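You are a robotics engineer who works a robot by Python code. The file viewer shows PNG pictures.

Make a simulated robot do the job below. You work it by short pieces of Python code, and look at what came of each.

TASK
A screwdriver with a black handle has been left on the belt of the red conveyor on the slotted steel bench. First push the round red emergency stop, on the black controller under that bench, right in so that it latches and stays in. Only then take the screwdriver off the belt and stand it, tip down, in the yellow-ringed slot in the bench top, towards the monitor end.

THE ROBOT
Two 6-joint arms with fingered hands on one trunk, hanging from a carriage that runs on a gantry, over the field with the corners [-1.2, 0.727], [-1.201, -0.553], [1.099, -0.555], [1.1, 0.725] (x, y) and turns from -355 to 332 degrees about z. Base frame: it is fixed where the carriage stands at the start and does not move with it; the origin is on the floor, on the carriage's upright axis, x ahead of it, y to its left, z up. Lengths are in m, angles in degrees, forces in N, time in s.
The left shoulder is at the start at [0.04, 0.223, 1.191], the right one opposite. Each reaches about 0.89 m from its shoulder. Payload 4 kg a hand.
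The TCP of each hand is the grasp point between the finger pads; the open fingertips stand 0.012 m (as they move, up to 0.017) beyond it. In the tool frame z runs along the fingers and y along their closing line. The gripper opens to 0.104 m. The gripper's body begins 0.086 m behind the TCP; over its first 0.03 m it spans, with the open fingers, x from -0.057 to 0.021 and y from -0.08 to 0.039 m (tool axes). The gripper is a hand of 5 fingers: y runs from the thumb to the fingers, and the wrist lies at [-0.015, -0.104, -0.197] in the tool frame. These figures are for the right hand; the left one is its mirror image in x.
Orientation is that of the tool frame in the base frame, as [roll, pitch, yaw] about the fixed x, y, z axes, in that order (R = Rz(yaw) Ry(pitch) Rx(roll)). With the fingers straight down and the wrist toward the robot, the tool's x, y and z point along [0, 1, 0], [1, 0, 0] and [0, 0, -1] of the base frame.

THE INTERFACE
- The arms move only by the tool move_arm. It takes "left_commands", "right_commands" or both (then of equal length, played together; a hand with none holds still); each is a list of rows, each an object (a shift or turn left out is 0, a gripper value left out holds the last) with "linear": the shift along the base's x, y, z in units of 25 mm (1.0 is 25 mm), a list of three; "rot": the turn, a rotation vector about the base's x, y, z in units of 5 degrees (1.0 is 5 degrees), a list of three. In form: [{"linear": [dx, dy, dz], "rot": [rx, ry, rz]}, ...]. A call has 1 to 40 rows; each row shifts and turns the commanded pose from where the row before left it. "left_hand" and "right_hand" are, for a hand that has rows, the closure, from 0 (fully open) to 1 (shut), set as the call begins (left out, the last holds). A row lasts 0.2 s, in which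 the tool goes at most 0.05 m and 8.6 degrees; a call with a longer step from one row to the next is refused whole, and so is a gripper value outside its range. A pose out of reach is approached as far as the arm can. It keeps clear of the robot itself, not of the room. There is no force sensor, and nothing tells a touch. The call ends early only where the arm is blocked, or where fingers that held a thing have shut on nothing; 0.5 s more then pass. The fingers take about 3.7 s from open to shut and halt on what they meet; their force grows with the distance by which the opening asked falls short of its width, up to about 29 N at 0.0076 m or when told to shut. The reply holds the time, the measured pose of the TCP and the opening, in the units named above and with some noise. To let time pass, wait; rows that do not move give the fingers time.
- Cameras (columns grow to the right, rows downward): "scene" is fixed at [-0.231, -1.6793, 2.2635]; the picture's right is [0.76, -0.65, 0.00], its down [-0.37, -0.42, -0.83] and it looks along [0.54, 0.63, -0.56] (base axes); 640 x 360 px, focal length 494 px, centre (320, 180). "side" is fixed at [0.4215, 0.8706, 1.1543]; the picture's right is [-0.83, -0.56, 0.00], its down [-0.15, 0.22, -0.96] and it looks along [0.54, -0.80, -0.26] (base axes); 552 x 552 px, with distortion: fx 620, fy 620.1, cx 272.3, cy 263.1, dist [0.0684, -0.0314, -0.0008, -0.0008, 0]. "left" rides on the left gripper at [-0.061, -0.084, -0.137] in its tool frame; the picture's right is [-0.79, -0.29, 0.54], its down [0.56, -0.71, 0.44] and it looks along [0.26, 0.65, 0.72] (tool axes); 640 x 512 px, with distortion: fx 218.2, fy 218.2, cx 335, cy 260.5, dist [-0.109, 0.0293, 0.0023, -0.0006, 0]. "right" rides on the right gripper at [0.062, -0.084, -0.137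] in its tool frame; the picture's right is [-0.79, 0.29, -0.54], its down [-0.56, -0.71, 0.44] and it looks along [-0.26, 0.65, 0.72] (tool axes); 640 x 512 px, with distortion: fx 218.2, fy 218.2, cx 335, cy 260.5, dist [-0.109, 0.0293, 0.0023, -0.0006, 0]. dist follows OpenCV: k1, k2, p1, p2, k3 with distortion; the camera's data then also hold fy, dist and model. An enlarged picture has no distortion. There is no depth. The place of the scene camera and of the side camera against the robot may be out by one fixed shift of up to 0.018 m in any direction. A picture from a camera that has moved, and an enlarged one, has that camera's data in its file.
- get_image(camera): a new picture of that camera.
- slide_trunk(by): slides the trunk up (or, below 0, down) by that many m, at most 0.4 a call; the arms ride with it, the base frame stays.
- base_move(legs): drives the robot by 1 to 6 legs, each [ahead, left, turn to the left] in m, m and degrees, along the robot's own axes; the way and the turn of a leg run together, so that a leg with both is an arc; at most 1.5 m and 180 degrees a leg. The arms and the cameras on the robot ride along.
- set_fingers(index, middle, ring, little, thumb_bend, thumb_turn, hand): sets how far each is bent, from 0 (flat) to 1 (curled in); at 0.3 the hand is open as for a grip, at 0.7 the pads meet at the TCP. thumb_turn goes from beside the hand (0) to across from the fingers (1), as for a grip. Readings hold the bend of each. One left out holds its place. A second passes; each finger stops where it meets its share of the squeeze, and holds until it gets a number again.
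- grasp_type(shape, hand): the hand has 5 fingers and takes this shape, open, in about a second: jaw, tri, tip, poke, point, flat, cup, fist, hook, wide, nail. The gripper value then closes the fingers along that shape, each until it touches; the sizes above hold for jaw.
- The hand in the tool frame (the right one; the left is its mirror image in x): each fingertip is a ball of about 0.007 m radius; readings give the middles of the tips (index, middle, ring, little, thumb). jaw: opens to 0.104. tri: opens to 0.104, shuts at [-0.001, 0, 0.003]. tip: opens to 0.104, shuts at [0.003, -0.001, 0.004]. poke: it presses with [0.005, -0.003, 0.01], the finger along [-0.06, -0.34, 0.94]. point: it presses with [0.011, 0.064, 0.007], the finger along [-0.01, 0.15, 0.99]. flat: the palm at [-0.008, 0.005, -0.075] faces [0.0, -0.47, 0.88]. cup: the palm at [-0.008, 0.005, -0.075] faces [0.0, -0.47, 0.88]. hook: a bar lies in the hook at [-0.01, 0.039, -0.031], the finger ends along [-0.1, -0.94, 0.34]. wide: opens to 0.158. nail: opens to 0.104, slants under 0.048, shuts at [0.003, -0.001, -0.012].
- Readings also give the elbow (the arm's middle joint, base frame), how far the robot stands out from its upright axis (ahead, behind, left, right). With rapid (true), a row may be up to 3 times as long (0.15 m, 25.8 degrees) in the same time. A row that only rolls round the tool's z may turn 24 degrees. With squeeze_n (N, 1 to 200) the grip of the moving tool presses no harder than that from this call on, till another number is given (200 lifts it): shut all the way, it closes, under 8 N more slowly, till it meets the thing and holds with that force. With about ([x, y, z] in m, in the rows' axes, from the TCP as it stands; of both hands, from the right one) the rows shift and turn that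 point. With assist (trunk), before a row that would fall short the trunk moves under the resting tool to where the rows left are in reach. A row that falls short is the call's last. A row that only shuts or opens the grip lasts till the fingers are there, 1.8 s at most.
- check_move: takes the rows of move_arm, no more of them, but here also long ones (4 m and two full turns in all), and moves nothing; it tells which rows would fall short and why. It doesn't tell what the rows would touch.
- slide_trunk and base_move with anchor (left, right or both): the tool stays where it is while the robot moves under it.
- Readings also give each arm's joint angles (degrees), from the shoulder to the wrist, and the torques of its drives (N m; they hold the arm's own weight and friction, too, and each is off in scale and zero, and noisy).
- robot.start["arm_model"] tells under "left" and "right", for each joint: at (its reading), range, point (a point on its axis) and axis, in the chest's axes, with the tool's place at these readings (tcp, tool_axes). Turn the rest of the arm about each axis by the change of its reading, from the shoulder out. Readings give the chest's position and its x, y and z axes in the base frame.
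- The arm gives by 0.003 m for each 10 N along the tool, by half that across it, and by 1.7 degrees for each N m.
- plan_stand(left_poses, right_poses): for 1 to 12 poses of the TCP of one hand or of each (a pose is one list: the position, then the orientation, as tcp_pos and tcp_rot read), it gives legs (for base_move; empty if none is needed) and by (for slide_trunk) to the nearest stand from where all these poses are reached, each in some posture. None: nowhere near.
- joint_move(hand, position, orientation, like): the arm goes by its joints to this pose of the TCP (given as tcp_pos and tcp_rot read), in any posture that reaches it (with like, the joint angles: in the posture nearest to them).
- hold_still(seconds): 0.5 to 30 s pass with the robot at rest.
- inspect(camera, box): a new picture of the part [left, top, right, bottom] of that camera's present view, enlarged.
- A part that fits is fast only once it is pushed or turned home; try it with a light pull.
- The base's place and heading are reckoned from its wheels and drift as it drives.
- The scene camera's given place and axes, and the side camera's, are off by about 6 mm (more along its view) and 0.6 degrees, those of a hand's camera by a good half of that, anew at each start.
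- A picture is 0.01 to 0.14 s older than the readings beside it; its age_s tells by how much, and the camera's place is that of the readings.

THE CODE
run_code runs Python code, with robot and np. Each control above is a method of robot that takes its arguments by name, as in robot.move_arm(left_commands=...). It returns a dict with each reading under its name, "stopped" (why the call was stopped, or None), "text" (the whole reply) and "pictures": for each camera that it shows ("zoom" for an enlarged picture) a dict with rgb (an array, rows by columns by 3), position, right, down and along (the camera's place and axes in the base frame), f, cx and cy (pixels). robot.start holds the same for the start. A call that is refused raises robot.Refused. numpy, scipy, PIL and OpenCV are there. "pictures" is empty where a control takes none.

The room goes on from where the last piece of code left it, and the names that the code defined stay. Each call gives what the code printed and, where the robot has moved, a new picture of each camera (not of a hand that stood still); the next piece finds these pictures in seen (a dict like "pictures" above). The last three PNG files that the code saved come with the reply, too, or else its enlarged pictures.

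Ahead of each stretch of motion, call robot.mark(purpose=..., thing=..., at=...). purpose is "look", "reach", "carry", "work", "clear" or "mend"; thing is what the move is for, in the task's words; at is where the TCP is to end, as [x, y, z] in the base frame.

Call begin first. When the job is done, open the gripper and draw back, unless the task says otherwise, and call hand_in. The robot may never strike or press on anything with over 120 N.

Request:
begin()

```text
The code runs in /workdir/runs/start0.
t: 0.0
left_tcp_pos: [0.5919, 0.4249, 0.8003]
left_tcp_rot: [179.9, 0.0, 90.0]
left_gripper_width: 0.1037
left_shape: jaw
left_bend: [0.3, 0.3, 0.3, 0.3, 0.3, 0.98]
left_fingertips: [[-0.0112, 0.0581, 0.0028], [0.0098, 0.0594, 0.0036], [0.0305, 0.0593, -0.0001], [0.0545, 0.0553, -0.0176], [0.0001, -0.0582, 0.0023]]
left_joint angles: [22.9, 23.6, 0.0, 88.0, 23.8, -74.1, -0.8]
left_joint torques: [18.41, 9.13, -1.64, 6.02, -0.85, 0.82, 0.34]
left_elbow: [0.1918, 0.3625, 0.9117]
right_tcp_pos: [0.5187, -0.2977, 0.8007]
right_tcp_rot: [-179.9, 0.0, 90.0]
right_gripper_width: 0.1036
right_shape: jaw
right_bend: [0.3, 0.3, 0.3, 0.3, 0.3, 0.98]
right_fingertips: [[0.0102, 0.0587, 0.0031], [-0.0099, 0.0583, 0.0041], [-0.0311, 0.0581, -0.0003], [-0.0547, 0.0548, -0.0177], [-0.0001, -0.0586, 0.002]]
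right_joint angles: [10.6, 6.0, 0.0, 111.0, 5.4, -84.4, 2.2]
right_joint torques: [9.79, 2.02, 0.0, 8.62, -0.77, 0.55, 0.03]
right_elbow: [0.1322, -0.2585, 0.8582]
trunk travel left (down, up): [-0.364, 0.436]
robot x, y, heading: [0.002, -0.0011, -0.2]
stands out: [0.668, 0.094, 0.487, 0.36]
chest position: [0.0007, -0.0004, 1.1906]
chest axes: [[1.0, 0.0, 0.0], [0.0, 1.0, 0.0], [0.0, 0.0, 1.0]]
at 0 s; pictures: scene, right, left, side
```

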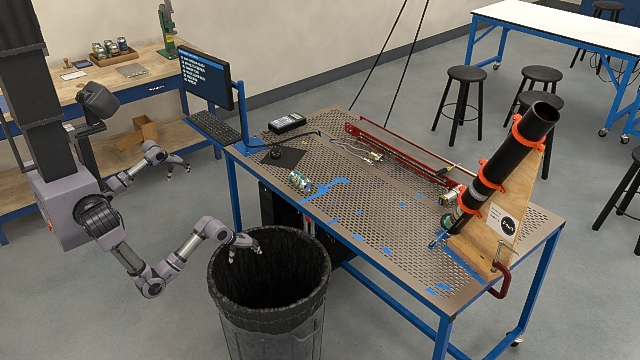

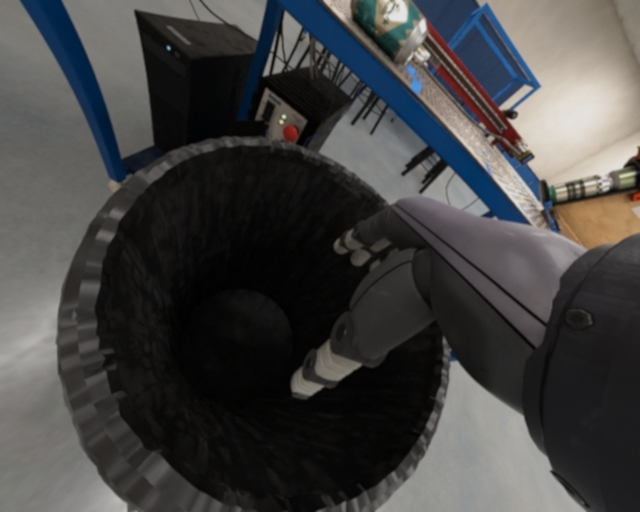

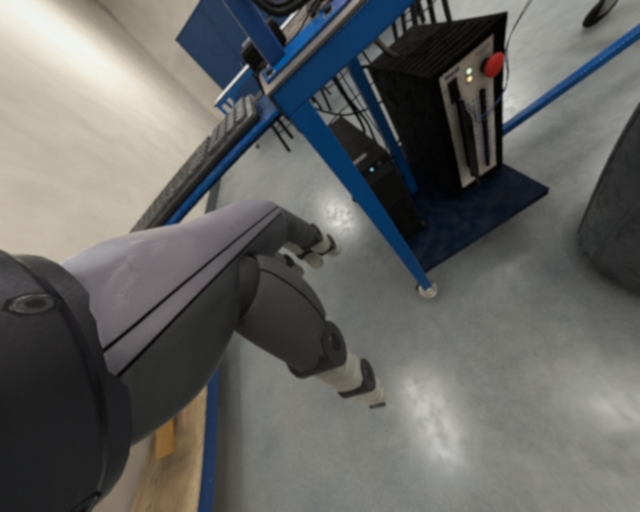

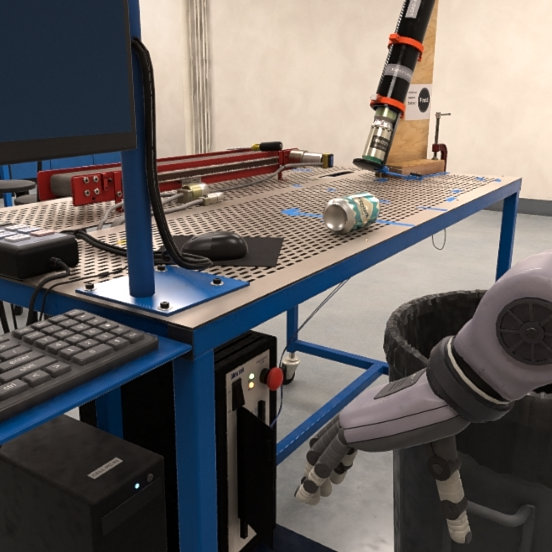

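```python
import json
s=robot.start
for k,v in s.items():
    if k not in('pictures','text'): print(k, v)
for k,p in s['pictures'].items():
    print(k,{a:b for a,b in p.items() if a!='rgb'})
r=robot.inspect(camera='scene',box=[220,90,420,210])
print({a:b for a,b in r['pictures']['zoom'].items() if a!='rgb'}, r['pictures']['zoom']['rgb'].shape)
r=robot.inspect(camera='scene',box=[400,130,500,200])
r=robot.inspect(camera='side',box=[200,110,350,210])
```

```text
stopped None
t 0.0
left_tcp_pos [0.5919, 0.4249, 0.8003]
left_tcp_rot [179.9, 0.0, 90.0]
left_gripper_width 0.1037
left_shape jaw
left_bend [0.3, 0.3, 0.3, 0.3, 0.3, 0.98]
left_fingertips [[-0.0112, 0.0581, 0.0028], [0.0098, 0.0594, 0.0036], [0.0305, 0.0593, -0.0001], [0.0545, 0.0553, -0.0176], [0.0001, -0.0582, 0.0023]]
left_joint angles [22.9, 23.6, 0.0, 88.0, 23.8, -74.1, -0.8]
left_joint torques [18.41, 9.13, -1.64, 6.02, -0.85, 0.82, 0.34]
left_elbow [0.1918, 0.3625, 0.9117]
right_tcp_pos [0.5187, -0.2977, 0.8007]
right_tcp_rot [-179.9, 0.0, 90.0]
right_gripper_width 0.1036
right_shape jaw
right_bend [0.3, 0.3, 0.3, 0.3, 0.3, 0.98]
right_fingertips [[0.0102, 0.0587, 0.0031], [-0.0099, 0.0583, 0.0041], [-0.0311, 0.0581, -0.0003], [-0.0547, 0.0548, -0.0177], [-0.0001, -0.0586, 0.002]]
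right_joint angles [10.6, 6.0, 0.0, 111.0, 5.4, -84.4, 2.2]
right_joint torques [9.79, 2.02, 0.0, 8.62, -0.77, 0.55, 0.03]
right_elbow [0.1322, -0.2585, 0.8582]
trunk travel left (down, up) [-0.364, 0.436]
robot x, y, heading [0.002, -0.0011, -0.2]
stands out [0.668, 0.094, 0.487, 0.36]
chest position [0.0007, -0.0004, 1.1906]
chest axes [[1.0, 0.0, 0.0], [0.0, 1.0, 0.0], [0.0, 0.0, 1.0]]
arm_model {'left': {'at': [22.93, 23.58, 0.0, 87.99, 23.78, -74.07, -0.83], 'range': [[-66.0, 170.0], [-23.0, 147.0], [0.0, 0.0], [2.0, 144.0], [-164.0, 164.0], [-115.0, 115.0], [-172.0, 172.0]], 'point': [[0.04, 0.1524, 0.0], [0.04, 0.223, 0.0], [0.0768, 0.2643, -0.0871], [0.1907, 0.3606, -0.2787], [0.2927, 0.3741, -0.2691], [0.488, 0.4396, -0.1941], [0.5211, 0.4396, -0.238]], 'axis': [[0.0, -1.0, 0.0], [0.921, 0.0, 0.3895], [0.0, 0.0, 0.0], [0.1558, -0.9165, -0.3684], [-0.933, -0.014, -0.3597], [0.0117, -0.9999, 0.0086], [-0.602, -0.0001, 0.7985]], 'slides': [False, False, False, False, False, False, False], 'tcp': [0.5925, 0.4247, -0.3913], 'tool_axes': [[-0.0002, 1.0, 0.0], [1.0, 0.0002, 0.0003], [0.0003, 0.0, -1.0]]}, 'right': {'at': [10.58, 6.01, 0.0, 110.96, 5.4, -84.43, 2.16], 'range': [[-66.0, 170.0], [-23.0, 147.0], [0.0, 0.0], [2.0, 144.0], [-164.0, 164.0], [-115.0, 115.0], [-172.0, 172.0]], 'point': [[0.04, -0.1523, 0.0], [0.04, -0.223, 0.0], [0.0588, -0.2338, -0.1009], [0.1325, -0.259, -0.3309], [0.2326, -0.2583, -0.305], [0.4136, -0.3129, -0.1941], [0.4467, -0.313, -0.2381]], 'axis': [[0.0, -1.0, 0.0], [-0.983, 0.0, -0.1835], [0.0, 0.0, 0.0], [-0.0192, -0.9945, 0.103], [0.8527, 0.0375, 0.5211], [0.03, -0.9993, 0.0228], [0.6019, -0.0001, -0.7986]], 'slides': [False, False, False, False, False, False, False], 'tcp': [0.518, -0.298, -0.3914], 'tool_axes': [[0.0, 1.0, -0.0001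], [1.0, 0.0, 0.0], [0.0, -0.0001, -1.0]]}}
scene {'position': array([-0.231 , -1.6793,  2.2635]), 'right': array([ 0.7574, -0.6529,  0.    ]), 'down': array([-0.3653, -0.4238, -0.8288]), 'along': array([ 0.5411,  0.6278, -0.5595]), 'f': 494.5, 'cx': 320.0, 'cy': 180.0, 'age_s': 0.109}
right {'position': array([ 0.4346, -0.2365,  0.9366]), 'right': array([ 0.2876, -0.7891,  0.5427]), 'down': array([-0.7061, -0.5576, -0.4364]), 'along': array([ 0.647 , -0.2577, -0.7176]), 'f': 218.2, 'cx': 335.0, 'cy': 260.5, 'fy': 218.2, 'dist': array([-0.109 ,  0.0293,  0.0023, -0.0006,  0.    ]), 'model': 'radial', 'age_s': 0.124}
left {'position': array([0.5081, 0.3629, 0.9378]), 'right': array([-0.2871, -0.7888, -0.5435]), 'down': array([-0.7053,  0.5579, -0.4373]), 'along': array([ 0.6482,  0.2578, -0.7165]), 'f': 218.2, 'cx': 335.0, 'cy': 260.5, 'fy': 218.2, 'dist': array([-0.109 ,  0.0293,  0.0023, -0.0006,  0.    ]), 'model': 'radial', 'age_s': 0.134}
side {'position': array([0.4215, 0.8706, 1.1543]), 'right': array([-0.8303, -0.5573,  0.    ]), 'down': array([-0.1474,  0.2195, -0.9644]), 'along': array([ 0.5375, -0.8007, -0.2644]), 'f': 620.0, 'cx': 272.3, 'cy': 263.1, 'fy': 620.1, 'dist': array([ 0.0684, -0.0314, -0.0008, -0.0008,  0.    ]), 'model': 'radial', 'age_s': 0.139}
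{'position': array([-0.231 , -1.6793,  2.2635]), 'right': array([ 0.7574, -0.6529,  0.    ]), 'down': array([-0.3653, -0.4238, -0.8288]), 'along': array([ 0.5411,  0.6278, -0.5595]), 'f': 1483.6, 'cx': 320.0, 'cy': 270.0, 'age_s': 0.109} (360, 640, 3)
at 0 s; pictures: 002_zoom.png, 003_zoom.png, 004_zoom.png
```

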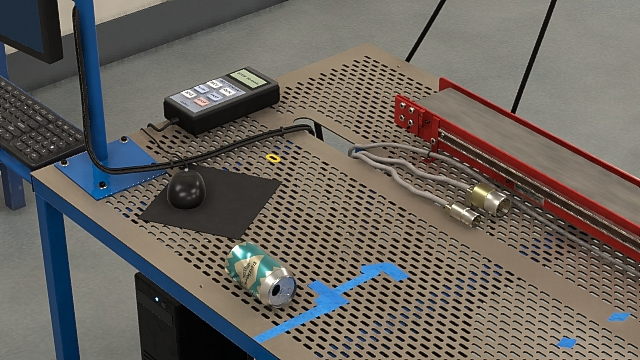

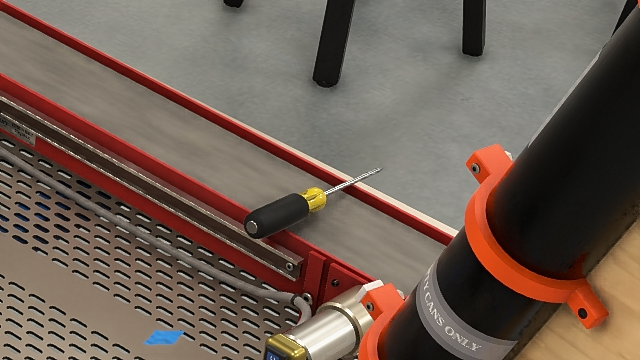

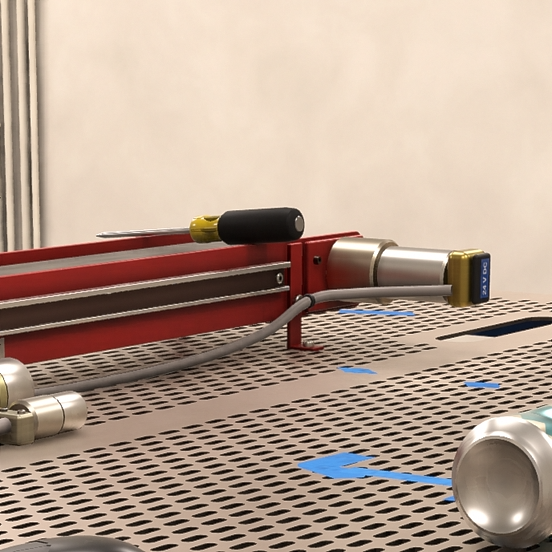

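```python
import cv2
from PIL import Image
from scipy.spatial.transform import Rotation as Rot
def ray(p,u,v):
    fx=p['f']; fy=p.get('fy',fx)
    if 'dist' in p and p['dist'] is not None:
        K=np.array([[fx,0,p['cx']],[0,fy,p['cy']],[0,0,1]])
        xy=cv2.undistortPointsIter(np.array([[[u,v]]],float),K,np.array(p['dist'],float),None,None,(cv2.TERM_CRITERIA_COUNT|cv2.TERM_CRITERIA_EPS,100,1e-9))[0,0]
    else: xy=[(u-p['cx'])/fx,(v-p['cy'])/fy]
    d=xy[0]*np.array(p['right'])+xy[1]*np.array(p['down'])+np.array(p['along'])
    return np.array(p['position'],float),d/np.linalg.norm(d)
def proj(p,P):
    q=np.array(P,float)-p['position']
    x=q@p['right']/(q@p['along']);y=q@p['down']/(q@p['along'])
    if 'dist' in p and p['dist'] is not None:
        k1,k2,p1,p2,k3=p['dist'];r2=x*x+y*y;f=1+k1*r2+k2*r2**2+k3*r2**3
        x,y=x*f+2*p1*x*y+p2*(r2+2*x*x),y*f+p1*(r2+2*y*y)+2*p2*x*y
    return np.array([p['f']*x+p['cx'],p.get('fy',p['f'])*y+p['cy']])
def tri(*obs):
    A=np.zeros((3,3));b=np.zeros(3);rs=[]
    for p,u,v in obs:
        o,d=ray(p,u,v);M=np.eye(3)-np.outer(d,d);A+=M;b+=M@o;rs.append((o,M))
    X=np.linalg.solve(A,b)
    return X.round(4),[round(float(np.linalg.norm(M@(X-o))),4) for o,M in rs]
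def onz(p,u,v,z):
    o,d=ray(p,u,v);return (o+d*(z-o[2])/d[2]).round(4)
def zoom(cam,box): return robot.inspect(camera=cam,box=box)['pictures']['zoom']
S0=robot.start['pictures']
zs_sd=zoom('scene',[400,130,500,200]); zd_sd=zoom('side',[200,110,350,210])
zd_b=zoom('side',[220,330,320,430]); zl_b=zoom('left',[440,20,540,120]); zr_b=zoom('right',[240,80,340,180])
```

```text
at 0 s; pictures: 007_zoom.png, 008_zoom.png, 009_zoom.png
```

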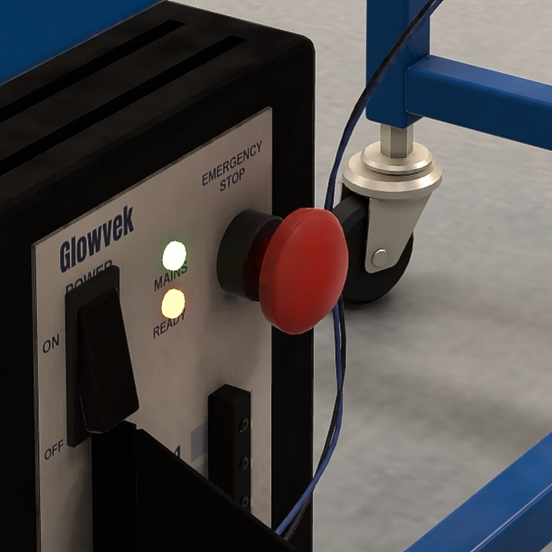

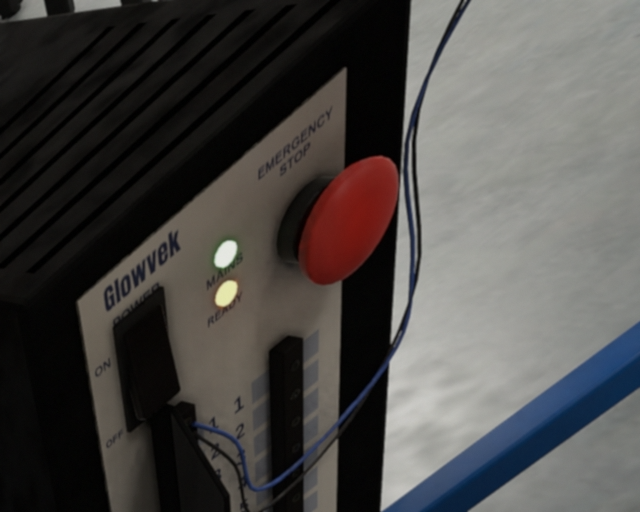

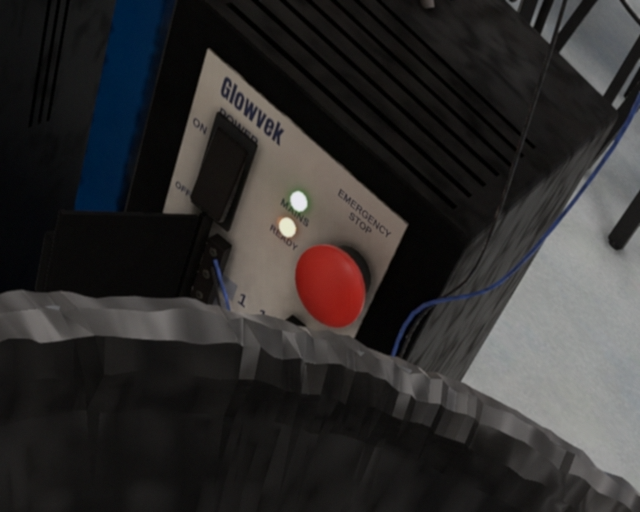

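```python
def T3(n,a,b,c):
    print(n,tri((zd_b,*a),(zl_b,*b),(zr_b,*c)),'hands',tri((zl_b,*b),(zr_b,*c)))
T3('mains',(174,255),(226,253),(299,201))
T3('ready',(173,303),(227,293),(288,227))
T3('TL',(33,243),(78,301),(208,48))
T3('TR',(272,107),(346,68),(408,225))
T3('btn',(309,271),(352,221),(329,286))
print('sd butt',tri((zs_sd,250,228),(zd_sd,300,223)))
print('sd tip',tri((zs_sd,381,169),(zd_sd,97,235)))
print('sd neck',tri((zs_sd,325,194),(zd_sd,190,230)))
zs_slot=zoom('scene',[275,125,335,160]); zd_slot=zoom('side',[60,190,200,290]); zs_all=zoom('scene',[170,100,350,280])
```

```text
mains (array([ 1.0773, -0.0427,  0.61  ]), [0.0072, 0.0064, 0.0028]) hands (array([ 1.0683, -0.0428,  0.6114]), [0.0012, 0.0012])
ready (array([ 1.0774, -0.0421,  0.5915]), [0.0072, 0.0067, 0.0025]) hands (array([ 1.0683, -0.0422,  0.5931]), [0.0016, 0.0016])
TL (array([1.0802, 0.0344, 0.6432]), [0.0079, 0.0067, 0.0032]) hands (array([1.071 , 0.0338, 0.6438]), [0.0013, 0.0013])
TR (array([ 1.0782, -0.1062,  0.6443]), [0.007, 0.0061, 0.0028]) hands (array([ 1.0694, -0.1057,  0.6452]), [0.0009, 0.0009])
btn (array([ 1.0479, -0.0861,  0.5951]), [0.0067, 0.0063, 0.0023]) hands (array([ 1.0393, -0.0859,  0.597 ]), [0.0013, 0.0013])
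sd butt (array([ 1.3884, -0.6063,  1.0198]), [0.0104, 0.0104])
sd tip (array([ 1.5847, -0.6073,  1.0014]), [0.0104, 0.0104])
sd neck (array([ 1.4944, -0.6092,  1.0108]), [0.0119, 0.0119])
at 0 s; pictures: 010_zoom.png, 011_zoom.png, 012_zoom.png
```

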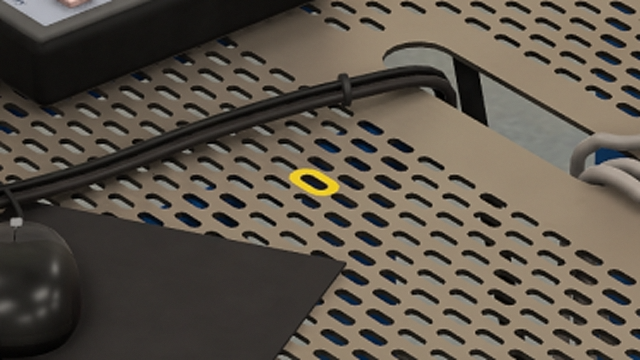

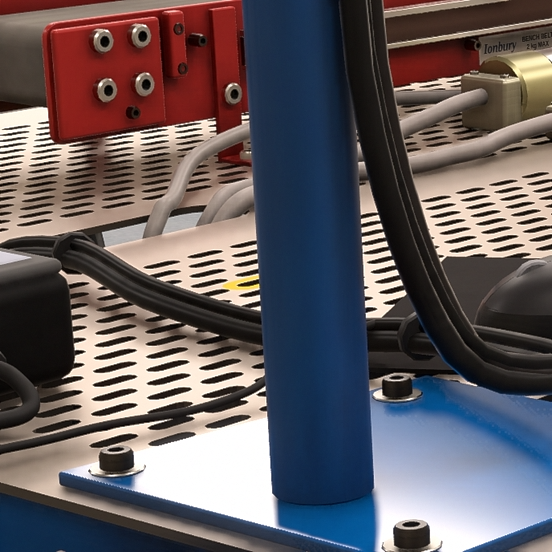

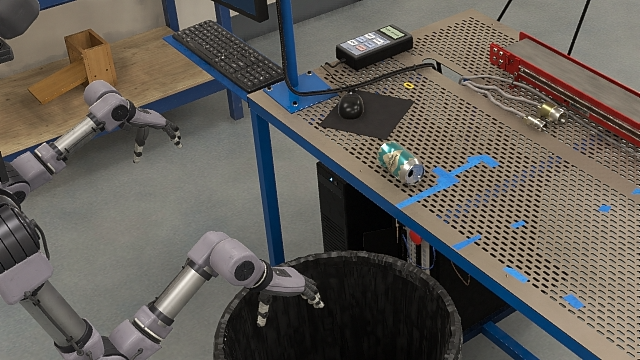

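```python
print('slot',tri((zs_slot,314,182),(zd_slot,250,283)))
zs_L=zoom('scene',[140,135,210,190]); zs_R=zoom('scene',[210,220,280,275]); zd_L=zoom('side',[280,360,480,552])
def R_of(rot): return Rot.from_euler('xyz',rot,degrees=True).as_matrix()
def tips(r,h): return np.array(r[h+'_tcp_pos'])+np.array(r[h+'_fingertips'])@R_of(r[h+'_tcp_rot']).T
for z,h in((zs_L,'left'),(zs_R,'right'),(zd_L,'left')):
    print([proj(z,t).round(0).tolist() for t in tips(robot.start,h)])
```

```text
slot (array([1.2264, 0.1457, 0.9164]), [0.0136, 0.0136])
[[402.0, 302.0], [391.0, 291.0], [378.0, 277.0], [356.0, 248.0], [262.0, 350.0]]
[[361.0, 239.0], [378.0, 257.0], [395.0, 269.0], [410.0, 271.0], [216.0, 329.0]]
[[171.0, 373.0], [137.0, 406.0], [106.0, 430.0], [79.0, 428.0], [502.0, 525.0]]
at 0 s; pictures: 013_zoom.png, 014_zoom.png, 015_zoom.png
```

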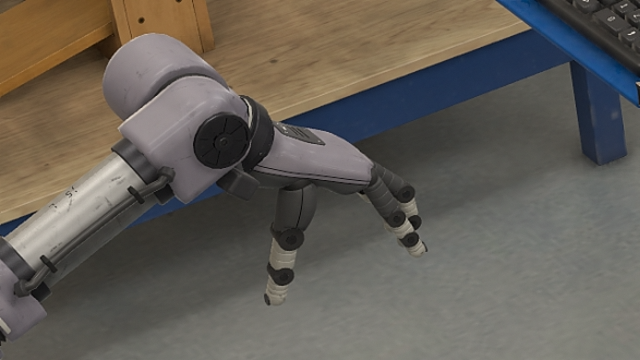

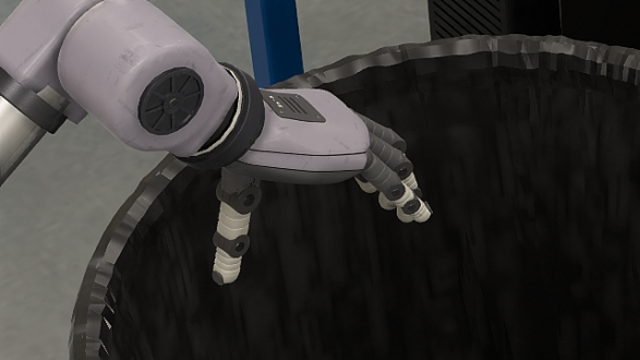

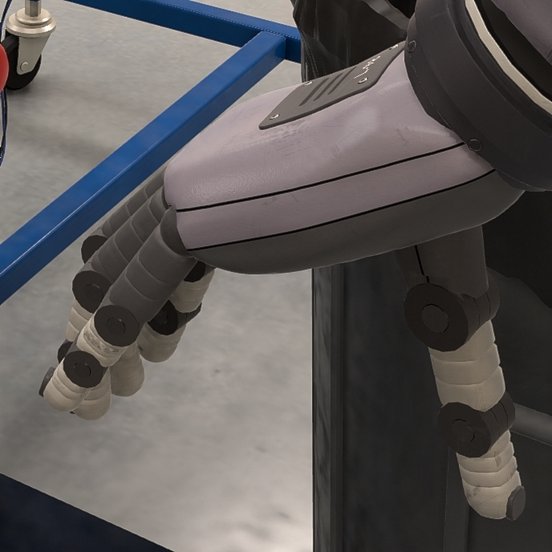

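```python
zs_a=zoom('scene',[215,125,295,170]); zs_b=zoom('scene',[335,110,405,165]); zs_c=zoom('scene',[250,175,330,235])
```

```text
at 0 s; pictures: 016_zoom.png, 017_zoom.png, 018_zoom.png
```

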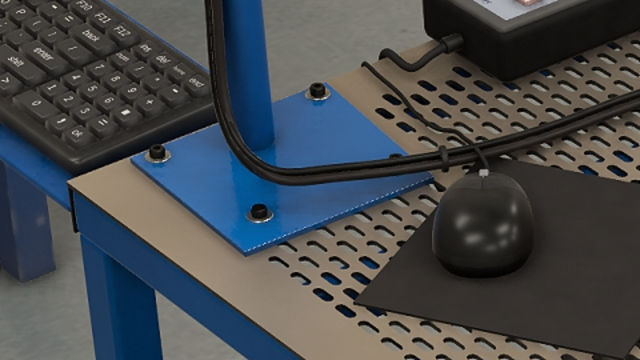

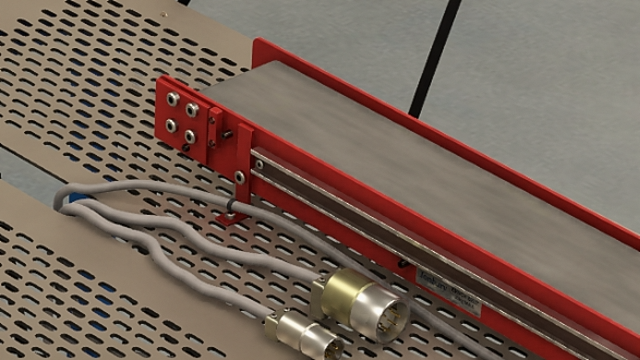

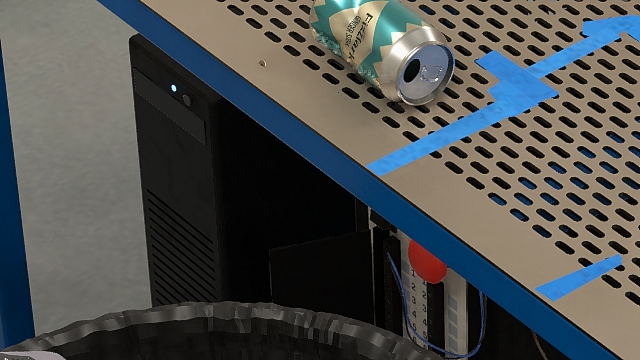

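```python
zd_c=zoom('side',[60,260,330,530]); zl_c=zoom('left',[230,40,420,210]); zr_c=zoom('right',[110,0,300,150])
```

```text
at 0 s; pictures: 019_zoom.png, 020_zoom.png, 021_zoom.png
```

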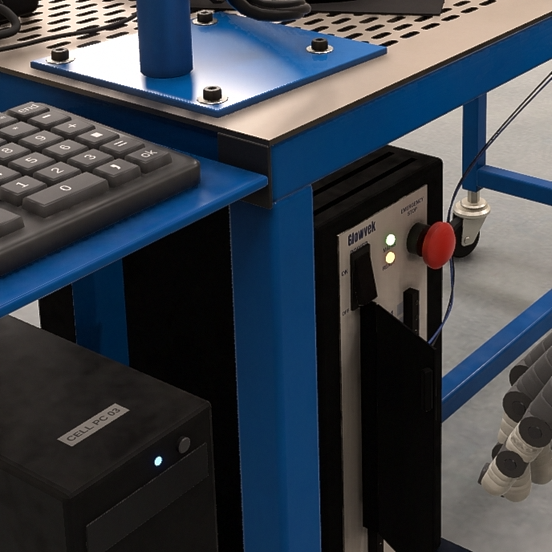

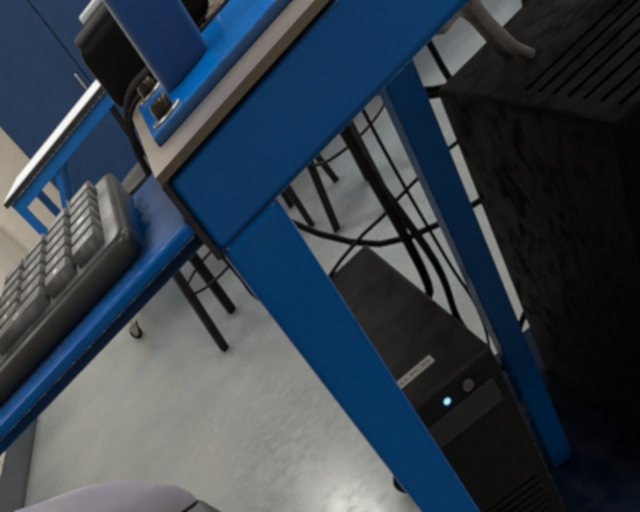

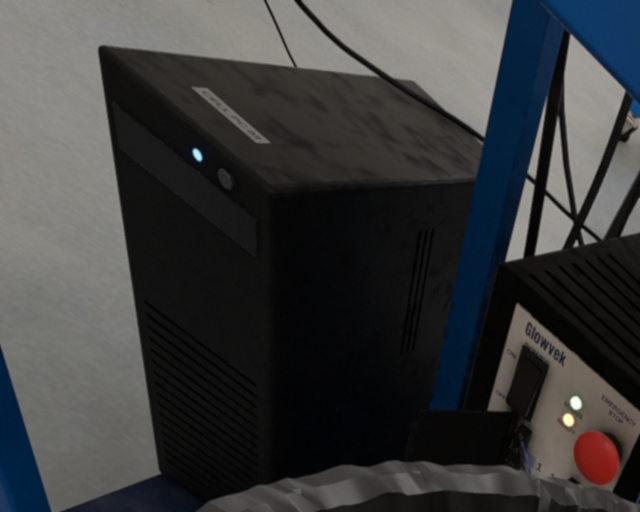

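```python
zr_d=zoom('right',[470,80,560,170]); zd_bin=zoom('side',[360,240,552,432]); zs_bin=zoom('scene',[190,210,350,330])
```

```text
at 0 s; pictures: 022_zoom.png, 023_zoom.png, 024_zoom.png
```

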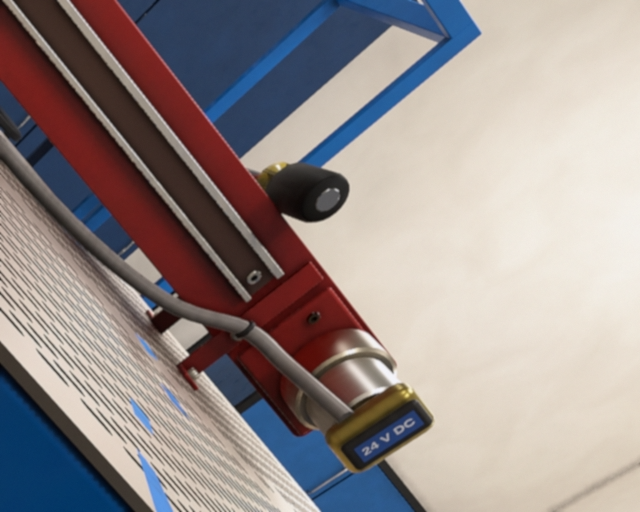

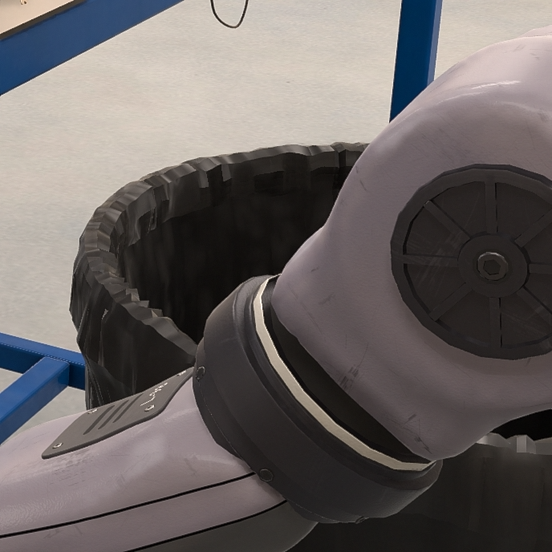

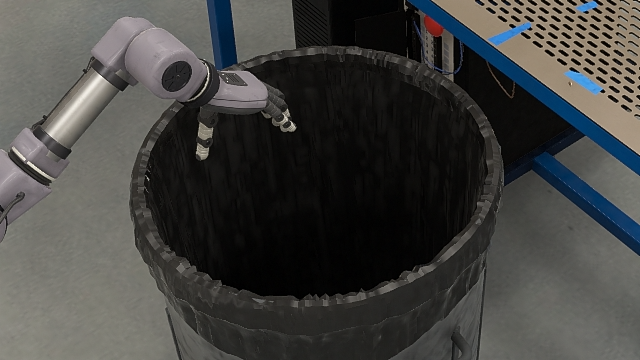

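```python
from scipy.optimize import least_squares
cams=['scene','side','left','right']
def adj(p,c):
    q=dict(p);Rm=Rot.from_rotvec(c[3:]).as_matrix()
    q['position']=p['position']+c[:3]
    for k in('right','down','along'): q[k]=Rm@p[k]
    return q
F={
'mains':[(1,zd_b,174,255),(2,zl_b,226,253),(3,zr_b,299,201)],
'ready':[(1,zd_b,173,303),(2,zl_b,227,293),(3,zr_b,288,227)],
'TL':[(1,zd_b,33,243),(2,zl_b,78,301),(3,zr_b,208,48)],
'TR':[(1,zd_b,272,107),(2,zl_b,346,68),(3,zr_b,408,225)],
'btn':[(1,zd_b,309,271),(2,zl_b,352,221),(3,zr_b,329,286)],
'led':[(0,zs_c,174,88),(1,zd_c,158,461),(2,zl_c,447,401),(3,zr_c,197,155)],
'butt':[(0,zs_sd,250,228),(1,zd_sd,300,223),(3,zr_d,328,200)],
'tip':[(0,zs_sd,381,169),(1,zd_sd,97,235)],
'railbolt':[(0,zs_sd,289,267),(1,zd_sd,280,279),(3,zr_d,254,277)],
'corner':[(0,zs_a,68,181),(1,zd_c,269,141),(2,zl_c,160,181)],
'b1':[(0,zs_a,157,149),(1,zd_c,212,90)],
'b2':[(0,zs_a,317,87),(1,zd_c,59,51)],
'b3':[(0,zs_a,259,208),(1,zd_c,319,42)],
'c1':[(0,zs_b,172,99),(1,zd_slot,103,41)],
'c2':[(0,zs_b,191,110),(1,zd_slot,141,36)],
'c3':[(0,zs_b,171,125),(1,zd_slot,107,91)],
'c4':[(0,zs_b,189,136),(1,zd_slot,145,84)],
'c5':[(0,zs_b,239,177),(1,zd_slot,234,93)],
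}
tL=tips(robot.start,'left');tR=tips(robot.start,'right')
known=[(0,zs_L,275,297,tL[4]),(0,zs_R,226,274,tR[4]),(1,zd_L,494,497,tL[4]),(1,zd_L,63,391,tL[3]),(0,zs_L,417,248,tL[0]),(0,zs_R,421,213,tR[3])]
names=list(F)
X0=np.array([tri(*[(p,u,v) for c,p,u,v in F[n]])[0] for n in names])
def res(x):
    C=x[:24].reshape(4,6);X=x[24:].reshape(-1,3);r=[]
    for n,P in zip(names,X):
        for c,p,u,v in F[n]:
            q=adj(p,C[c]);d=np.linalg.norm(P-q['position'])
            r+=list((proj(q,P)-[u,v])/p['f']*d/0.001)
    for c,p,u,v,P in known:
        q=adj(p,C[c]);d=np.linalg.norm(P-q['position'])
        r+=list((proj(q,P)-[u,v])/p['f']*d/0.002)
    for i in range(4):
        r+=list(C[i,:3]/(0.012 if i<2 else 0.0025))+list(C[i,3:]/np.radians(0.5 if i<2 else 0.25))
    return np.array(r)
sol=least_squares(res,np.r_[np.zeros(24),X0.ravel()])
C=sol.x[:24].reshape(4,6);XX=dict(zip(names,sol.x[24:].reshape(-1,3)))
np.set_printoptions(suppress=True,precision=4,linewidth=160)
print(C[:,:3],np.degrees(C[:,3:]),sol.cost)
for n in names: print(n,XX[n])
print(np.abs(sol.fun).max())
sc=lambda p:adj(p,C[0]); sd=lambda p:adj(p,C[1]); l0=lambda p:adj(p,C[2]); r0=lambda p:adj(p,C[3])
print('slot',tri((sc(zs_slot),314,182),(sd(zd_slot),250,283)), onz(sc(zs_slot),314,182,XX['corner'][2]))
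```

```text
[[-0.0044 -0.004  -0.004 ]
 [-0.0022 -0.003  -0.0141]
 [ 0.0024  0.0013 -0.0007]
 [-0.0025 -0.0003  0.0001]] [[-0.6435  0.3387  0.3297]
 [-0.2353  0.099  -0.0306]
 [ 0.2998 -0.0878  0.1679]
 [ 0.076   0.1434  0.0185]] 9.66414165679199
mains [ 1.0743 -0.0399  0.6068]
ready [ 1.0743 -0.0392  0.5882]
TL [1.0763 0.0373 0.6402]
TR [ 1.0758 -0.1035  0.6405]
btn [ 1.0454 -0.0834  0.5917]
led [1.0431 0.298  0.5696]
butt [ 1.3785 -0.6109  1.0008]
tip [ 1.5738 -0.611   0.9824]
railbolt [ 1.4127 -0.6346  0.956 ]
corner [0.8501 0.3821 0.891 ]
b1 [0.909  0.3626 0.9026]
b2 [1.0386 0.3627 0.9031]
b3 [0.9185 0.2537 0.9029]
c1 [1.428  0.0333 0.97  ]
c2 [1.4272 0.0094 0.97  ]
c3 [1.428  0.0334 0.9449]
c4 [1.4265 0.0097 0.9454]
c5 [ 1.4267 -0.0507  0.9328]
1.287064935003054
slot (array([1.2128, 0.1414, 0.8931]), [0.0006, 0.0006]) [1.2142 0.1434 0.891 ]
at 0 s; pictures: none, as the robot has not moved
```

```python
ZB=0.892
# bin rim circle fit: outer-top rim points
pts=[(sc(zs_bin),u,v) for u,v in[(131,195),(140,150),(330,46),(400,55),(460,85),(500,150),(270,53)]]+[(r0(S0['right']),u,v) for u,v in[(58,330),(75,260),(125,182),(180,148),(240,137),(300,147),(350,172),(450,370),(425,450),(80,440)]]+[(sd(zd_bin),u,v) for u,v in[(78,250),(120,195),(200,160),(280,146)]]
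def rb(x): return [np.linalg.norm((lambda o,d:o+d*(x[2]-o[2])/d[2])(*ray(p,u,v))[:2]-x[:2])-x[3] for p,u,v in pts]
sb=least_squares(rb,[0.6,-0.35,0.7,0.28]);print('bin',sb.x,np.round(sb.fun,3))
print('flap top outer',tri((sc(zs_c),271,248),(sd(zd_c),436,347),(r0(zr_b),60,212)))
print('flap top hinge',tri((sc(zs_c),371,229),(sd(zd_c),375,303),(r0(zr_b),200,215)))
P=sc(S0['scene']);D=sd(S0['side'])
print('bench corners',onz(P,450,317,ZB),onz(P,567,220,ZB),onz(P,340,106,ZB))
print('edge', onz(sc(zs_c),140,0,ZB),onz(sc(zs_c),620,360,ZB))
print('mouse',tri((P,276,152),(D,215,243)),'can',tri((P,301,182),(D,351,212)))
print('pendant',[onz(P,u,v,ZB+0.04) for u,v in[(268,123),(296,112),(306,118),(278,129)]])
print('monitor br',tri((P,233,111),(D,135,148)))
print('tube low',tri((P,450,222),(D,370,160)),'ring1',tri((P,468,203),(D,389,106)),'ring2',tri((P,490,176),(D,406,45)))
zs_m=zoom('scene',[160,30,290,170]);zd_m=zoom('side',[0,0,300,300]);zs_t=zoom('scene',[400,90,600,300])
```

```text
bin [ 0.6264 -0.3311  0.7001  0.2708] [ 0.001 -0.001  0.001  0.003  0.003  0.001  0.001  0.002 -0.     0.001  0.    -0.001 -0.004 -0.007 -0.001 -0.005  0.002  0.002 -0.006  0.001  0.008]
flap top outer (array([0.9675, 0.0426, 0.5657]), [0.0016, 0.0005, 0.0016])
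flap top hinge (array([1.0575, 0.0076, 0.565 ]), [0.001, 0.0009, 0.0005])
bench corners [ 0.8501 -1.1108  0.892 ] [ 1.6702 -1.1115  0.892 ] [1.6628 0.3481 0.892 ]
edge [0.8491 0.0393 0.892 ] [ 0.8487 -0.5456  0.892 ]
mouse (array([1.0173, 0.1335, 0.9153]), [0.0012, 0.0012]) can (array([ 0.9376, -0.1749,  0.9259]), [0.0013, 0.0013])
pendant [array([1.1513, 0.3917, 0.932 ]), array([1.3563, 0.3969, 0.932 ]), array([1.3536, 0.3004, 0.932 ]), array([1.1529, 0.299 , 0.932 ])]
monitor br (array([0.9286, 0.3779, 1.0835]), [0.0013, 0.0013])
tube low (array([ 1.207 , -0.8279,  0.9521]), [0.0025, 0.0025]) ring1 (array([ 1.1877, -0.8998,  1.1035]), [0.0032, 0.0032]) ring2 (array([ 1.1743, -0.9682,  1.2732]), [0.0049, 0.0049])
at 0 s; pictures: 025_zoom.png, 026_zoom.png, 027_zoom.png
```

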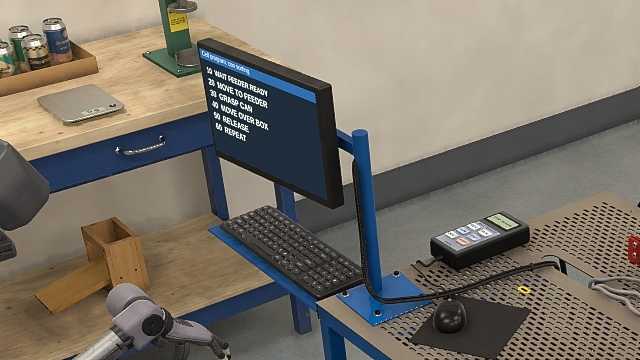

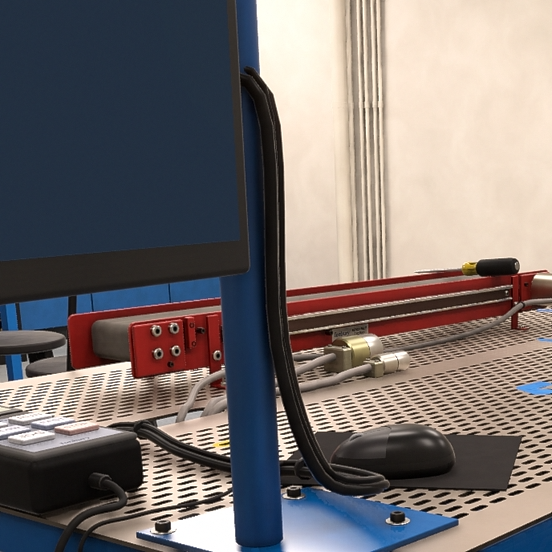

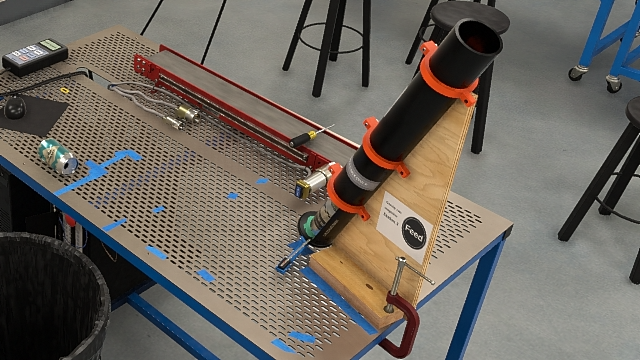

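```python
AM=robot.start['arm_model']
def Rv(v): return Rot.from_rotvec(np.radians(v)).as_matrix()
Rz=lambda a:Rv([0,0,a]); Ry=lambda a:Rv([0,a,0]); Rx=lambda a:Rv([a,0,0])
def fk(h,q):
    m=AM[h];R=np.eye(3);t=np.zeros(3);pts=[]
    for i in range(7):
        p=np.array(m['point'][i]);pts.append(R@p+t)
        if i==2: continue
        a=np.array(m['axis'][i]);a=a/np.linalg.norm(a)
        Ri=Rv(a*(q[i]-m['at'][i]));t=R@(p-Ri@p)+t;R=R@Ri
    return R@np.array(m['tcp'])+t,R@np.array(m['tool_axes']).T,np.array(pts)
IDX=[0,1,3,4,5,6]
def ik(h,p,R,q0):
    rg=np.array(AM[h]['range'])[IDX]
    def f(x):
        q=np.zeros(7);q[IDX]=x;pp,RR,_=fk(h,q)
        return np.r_[(pp-p)*5,Rot.from_matrix(RR@R.T).as_rotvec()]
    s=least_squares(f,np.clip(np.array(q0,float)[IDX],rg[:,0]+.1,rg[:,1]-.1),bounds=(rg[:,0],rg[:,1]),xtol=1e-5,ftol=1e-7)
    q=np.zeros(7);q[IDX]=s.x;return q,np.linalg.norm(s.fun)
def w2c(st,p,R): # st=(x,y,heading,chest z)
    B=Rz(st[2]);return B.T@(np.array(p)-[st[0],st[1],st[3]]),B.T@R
def c2w(st,p): return np.array(p)@Rz(st[2]).T+[st[0],st[1],st[3]]
def dbox(P,lo,hi):
    d=np.maximum(np.array(lo)-P,P-np.array(hi));return np.linalg.norm(np.maximum(d,0),axis=1)+np.minimum(d.max(1),0)
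def dseg(P,a,b,r):
    a=np.array(a);b=np.array(b);t=np.clip((P-a)@(b-a)/((b-a)@(b-a)),0,1);return np.linalg.norm(P-a-t[:,None]*(b-a),axis=1)-r
def dbin(P):
    d=np.c_[np.linalg.norm(P[:,:2]-[0.626,-0.331],axis=1)-0.278,P[:,2]-0.705];return np.linalg.norm(np.maximum(d,0),axis=1)+np.minimum(d.max(1),0)
def dflap(P):
    Q=P.copy();Q[:,2]=np.maximum(P[:,2]-0.566,0);return dseg(Q,[0.9675,0.0426,0],[1.0575,0.0076,0],0.004)
OBS={'bench':lambda P:dbox(P,[0.848,-1.112,0.835],[1.67,0.383,0.892]),'leg':lambda P:dbox(P,[0.848,0.325,0],[0.905,0.383,0.89]),
'bin':dbin,'flap':dflap,'ctrl':lambda P:dbox(P,[1.072,-0.135,0.1],[1.4,0.07,0.68]),'switch':lambda P:dbox(P,[1.055,-0.005,0.55],[1.08,0.03,0.625]),
'pc':lambda P:dbox(P,[1.04,0.23,0.1],[1.5,0.43,0.6]),'kbd':lambda P:dbox(P,[0.845,0.38,0.85],[1.05,0.9,0.91]),
'monitor':lambda P:dbox(P,[0.91,0.37,1.07],[1.0,0.9,1.42]),'pole':lambda P:dseg(P,[0.97,0.33,0.9],[0.97,0.33,1.3],0.035),
'mouse':lambda P:dseg(P,[1.0,0.11,0.9],[1.035,0.155,0.9],0.035),'can':lambda P:dseg(P,[0.938,-0.23,0.926],[0.938,-0.12,0.926],0.036),
'pendant':lambda P:dbox(P,[1.14,0.28,0.89],[1.37,0.4,0.94]),'conv':lambda P:dbox(P,[1.41,-0.76,0.89],[1.57,0.06,0.982]),
'tube':lambda P:dseg(P,[1.207,-0.828,0.95],[1.15,-1.09,1.56],0.07),'motor':lambda P:dseg(P,[1.28,-0.72,0.955],[1.42,-0.72,0.955],0.03)}
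def spheres(h,st,q):
    p,R,J=fk(h,q);m=1 if h=='right' else -1;S=[]
    for a,b,r in((J[1],J[3],0.06),(J[3],J[5],0.055)):
        for t in np.linspace(0,1,8): S.append([*(a+t*(b-a)),r])
    for x,y,z,r in[(-0.015,-0.07,-0.15,0.045),(-0.018,-0.035,-0.115,0.04),(0,0.005,-0.095,0.025),(-0.036,0.005,-0.095,0.025),(0.005,0.022,-0.06,0.02),(-0.04,0.022,-0.06,0.02),(0.008,0.02,-0.03,0.018),(-0.02,0.01,-0.03,0.02),(-0.043,0.01,-0.032,0.018),(0.005,-0.035,-0.05,0.02),(0.005,-0.04,-0.08,0.02),(0.062,-0.084,-0.137,0.025),(0.005,0,0.003,0.008)]:
        S.append([*(p+R@[m*x,y,z]),r])
    S=np.array(S);S[:,:3]=c2w(st,S[:,:3]);return S
def clear(S,n=3):
    o=[(round(float((f(S[:,:3])-S[:,3]).min()),3),k,int((f(S[:,:3])-S[:,3]).argmin())) for k,f in OBS.items()];return sorted(o)[:n]
BTN=XX['btn'].copy()
Rfw=np.array([[0,1,0],[0,0,1],[1,0,0]],float).T  # tool x=+Y, y=up, z=+X
pk=np.array([-0.005,-0.003,0.01])
qL0=np.array(AM['left']['at']);qR0=np.array(AM['right']['at'])
for st in[(0.24,0.2,-60,0.9),(0.3,0.1,-35,0.95),(0.3,0.05,-20,0.9)]:
  print(st,'right idle',clear(spheres('right',st,qR0)))
  for yaw,pit,roll in[(0,0,0),(-15,0,0),(-10,0,30),(-10,0,45),(0,0,45),(-5,-8,35),(0,0,70)]:
    R=Rz(yaw)@Ry(pit)@Rx(roll)@Rfw
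    out=[]
    for dx in(-0.04,0.012):
        p=BTN+[dx,0,0]-R@pk
        q,e=ik('left',*w2c(st,p,R),[30,20,0,50,0,40,0]);out.append(clear(spheres('left',st,q)))
    print((yaw,pit,roll),(R@[0.06,-0.34,0.94]).round(2),q.round(0),round(e,3),out)
# wire and trunk
print('wire',tri((sd(zd_b),337,330),(l0(zl_b),415,260)),tri((sd(zd_b),330,200),(l0(zl_b),405,170)))
zs_rob=zoom('scene',[0,60,240,310])
```

```text
(0.24, 0.2, -60, 0.9) right idle [(0.072, 'bin', 27), (0.6, 'bench', 27), (0.682, 'can', 27)]
(0, 0, 0) [ 0.94  0.06 -0.34] [ 43.  12.   0.  24.  47.  75. -46.] 0.0 [[(-0.015, 'bin', 15), (0.062, 'flap', 24), (0.066, 'ctrl', 28)], [(0.014, 'ctrl', 28), (0.016, 'bin', 14), (0.032, 'switch', 24)]]
(-15, 0, 0) [ 0.92 -0.19 -0.34] [ 29.  16.   0.  46.  45.  60. -38.] 0.0 [[(0.018, 'bin', 27), (0.05, 'flap', 24), (0.063, 'switch', 24)], [(0.013, 'ctrl', 28), (0.015, 'switch', 24), (0.032, 'flap', 17)]]
(-10, 0, 30) [ 0.96  0.06 -0.26] [ 21.  19.   0.  60.  43.  43. -66.] 0.0 [[(0.049, 'bin', 27), (0.061, 'flap', 17), (0.066, 'ctrl', 28)], [(0.014, 'ctrl', 28), (0.027, 'flap', 16), (0.031, 'switch', 24)]]
(-10, 0, 45) [ 0.97  0.12 -0.2 ] [ 17.  22.   0.  69.  46.  31. -79.] 0.0 [[(0.06, 'flap', 17), (0.066, 'ctrl', 28), (0.072, 'bin', 27)], [(0.014, 'ctrl', 28), (0.019, 'flap', 16), (0.041, 'switch', 24)]]
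(0, 0, 45) [ 0.94  0.28 -0.2 ] [  19.   20.    0.   70.   61.   35. -100.] 0.0 [[(0.042, 'bin', 15), (0.066, 'ctrl', 28), (0.08, 'flap', 25)], [(0.014, 'ctrl', 28), (0.046, 'flap', 16), (0.049, 'switch', 24)]]
(-5, -8, 35) [ 0.98  0.16 -0.11] [ 27.  17.   0.  46.  32.  55. -66.] 0.0 [[(0.056, 'bin', 27), (0.066, 'ctrl', 28), (0.068, 'flap', 17)], [(0.014, 'ctrl', 28), (0.032, 'flap', 16), (0.041, 'switch', 24)]]
(0, 0, 70) [ 0.94  0.34 -0.06] [  15.   29.    0.   83.  107.   21. -156.] 0.0 [[(0.057, 'bin', 15), (0.066, 'ctrl', 28), (0.075, 'flap', 25)], [(0.014, 'ctrl', 28), (0.043, 'flap', 16), (0.055, 'switch', 25)]]
(0.3, 0.1, -35, 0.95) right idle [(-0.157, 'bin', 28), (0.317, 'bench', 18), (0.429, 'can', 27)]
(0, 0, 0) [ 0.94  0.06 -0.34] [ 43.  -8.   0.  16.  28.  76. -38.] 0.073 [[(-0.015, 'bin', 15), (0.062, 'flap', 24), (0.066, 'ctrl', 28)], [(0.016, 'bin', 14), (0.019, 'ctrl', 28), (0.033, 'switch', 24)]]
(-15, 0, 0) [ 0.92 -0.19 -0.34] [ 42.  -4.   0.  14.  17.  74. -21.] 0.023 [[(0.018, 'bin', 27), (0.05, 'flap', 24), (0.063, 'switch', 24)], [(0.015, 'ctrl', 28), (0.016, 'switch', 24), (0.031, 'flap', 17)]]
(-10, 0, 30) [ 0.96  0.06 -0.26] [ 29.  -3.   0.  38.   4.  54. -43.] 0.0 [[(0.049, 'bin', 27), (0.061, 'flap', 17), (0.066, 'ctrl', 28)], [(0.014, 'ctrl', 28), (0.027, 'flap', 16), (0.031, 'switch', 24)]]
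(-10, 0, 45) [ 0.97  0.12 -0.2 ] [ 25.  -1.   0.  48.  -4.  43. -48.] 0.0 [[(0.06, 'flap', 17), (0.066, 'ctrl', 28), (0.072, 'bin', 27)], [(0.014, 'ctrl', 28), (0.019, 'flap', 16), (0.041, 'switch', 24)]]
(0, 0, 45) [ 0.94  0.28 -0.2 ] [ 26.  -5.   0.  50.  10.  41. -67.] 0.0 [[(0.042, 'bin', 15), (0.066, 'ctrl', 28), (0.08, 'flap', 25)], [(0.014, 'ctrl', 28), (0.046, 'flap', 16), (0.049, 'switch', 24)]]
(-5, -8, 35) [ 0.98  0.16 -0.11] [ 41.  -3.   0.  11.   4.  74. -52.] 0.015 [[(0.056, 'bin', 27), (0.066, 'ctrl', 28), (0.068, 'flap', 17)], [(0.015, 'ctrl', 28), (0.033, 'flap', 16), (0.042, 'switch', 24)]]
(0, 0, 70) [ 0.94  0.34 -0.06] [ 21.  -4.   0.  63.   1.  17. -79.] 0.0 [[(0.057, 'bin', 15), (0.066, 'ctrl', 28), (0.075, 'flap', 25)], [(0.014, 'ctrl', 28), (0.043, 'flap', 16), (0.055, 'switch', 25)]]
(0.3, 0.05, -20, 0.9) right idle [(-0.192, 'bin', 28), (0.241, 'bench', 15), (0.356, 'can', 15)]
(0, 0, 0) [ 0.94  0.06 -0.34] [ 47. -17.   0.  14.  19.  72. -36.] 0.044 [[(-0.016, 'bin', 14), (0.062, 'flap', 24), (0.066, 'ctrl', 28)], [(0.011, 'bin', 13), (0.018, 'ctrl', 28), (0.033, 'switch', 24)]]
(-15, 0, 0) [ 0.92 -0.19 -0.34] [ 45. -13.   0.  14.   6.  69. -18.] 0.0 [[(0.018, 'bin', 27), (0.05, 'flap', 24), (0.063, 'switch', 24)], [(0.013, 'ctrl', 28), (0.015, 'switch', 24), (0.032, 'flap', 17)]]
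(-10, 0, 30) [ 0.96  0.06 -0.26] [ 33. -11.   0.  38. -11.  49. -34.] 0.0 [[(0.049, 'bin', 27), (0.061, 'flap', 17), (0.066, 'ctrl', 28)], [(0.014, 'ctrl', 28), (0.027, 'flap', 16), (0.031, 'switch', 24)]]
(-10, 0, 45) [ 0.97  0.12 -0.2 ] [ 30. -10.   0.  45. -24.  41. -35.] 0.0 [[(0.06, 'flap', 17), (0.066, 'ctrl', 28), (0.072, 'bin', 27)], [(0.014, 'ctrl', 28), (0.019, 'flap', 16), (0.041, 'switch', 24)]]
(0, 0, 45) [ 0.94  0.28 -0.2 ] [ 30. -14.   0.  48. -10.  36. -54.] 0.0 [[(0.038, 'bin', 14), (0.066, 'ctrl', 28), (0.08, 'flap', 25)], [(0.014, 'ctrl', 28), (0.046, 'flap', 16), (0.049, 'switch', 24)]]
(-5, -8, 35) [ 0.98  0.16 -0.11] [ 42. -11.   0.  17.  -8.  66. -47.] 0.0 [[(0.051, 'bin', 13), (0.066, 'ctrl', 28), (0.068, 'flap', 17)], [(0.014, 'ctrl', 28), (0.032, 'flap', 16), (0.041, 'switch', 24)]]
(0, 0, 70) [ 0.94  0.34 -0.06] [ 27. -13.   0.  56. -36.  20. -49.] 0.0 [[(0.053, 'bin', 14), (0.066, 'ctrl', 28), (0.075, 'flap', 25)], [(0.014, 'ctrl', 28), (0.043, 'flap', 16), (0.055, 'switch', 25)]]
wire (array([ 1.0685, -0.1389,  0.5351]), [0.0024, 0.0024]) (array([ 1.0623, -0.1243,  0.5918]), [0.0066, 0.0066])
at 0 s; pictures: 028_zoom.png
```

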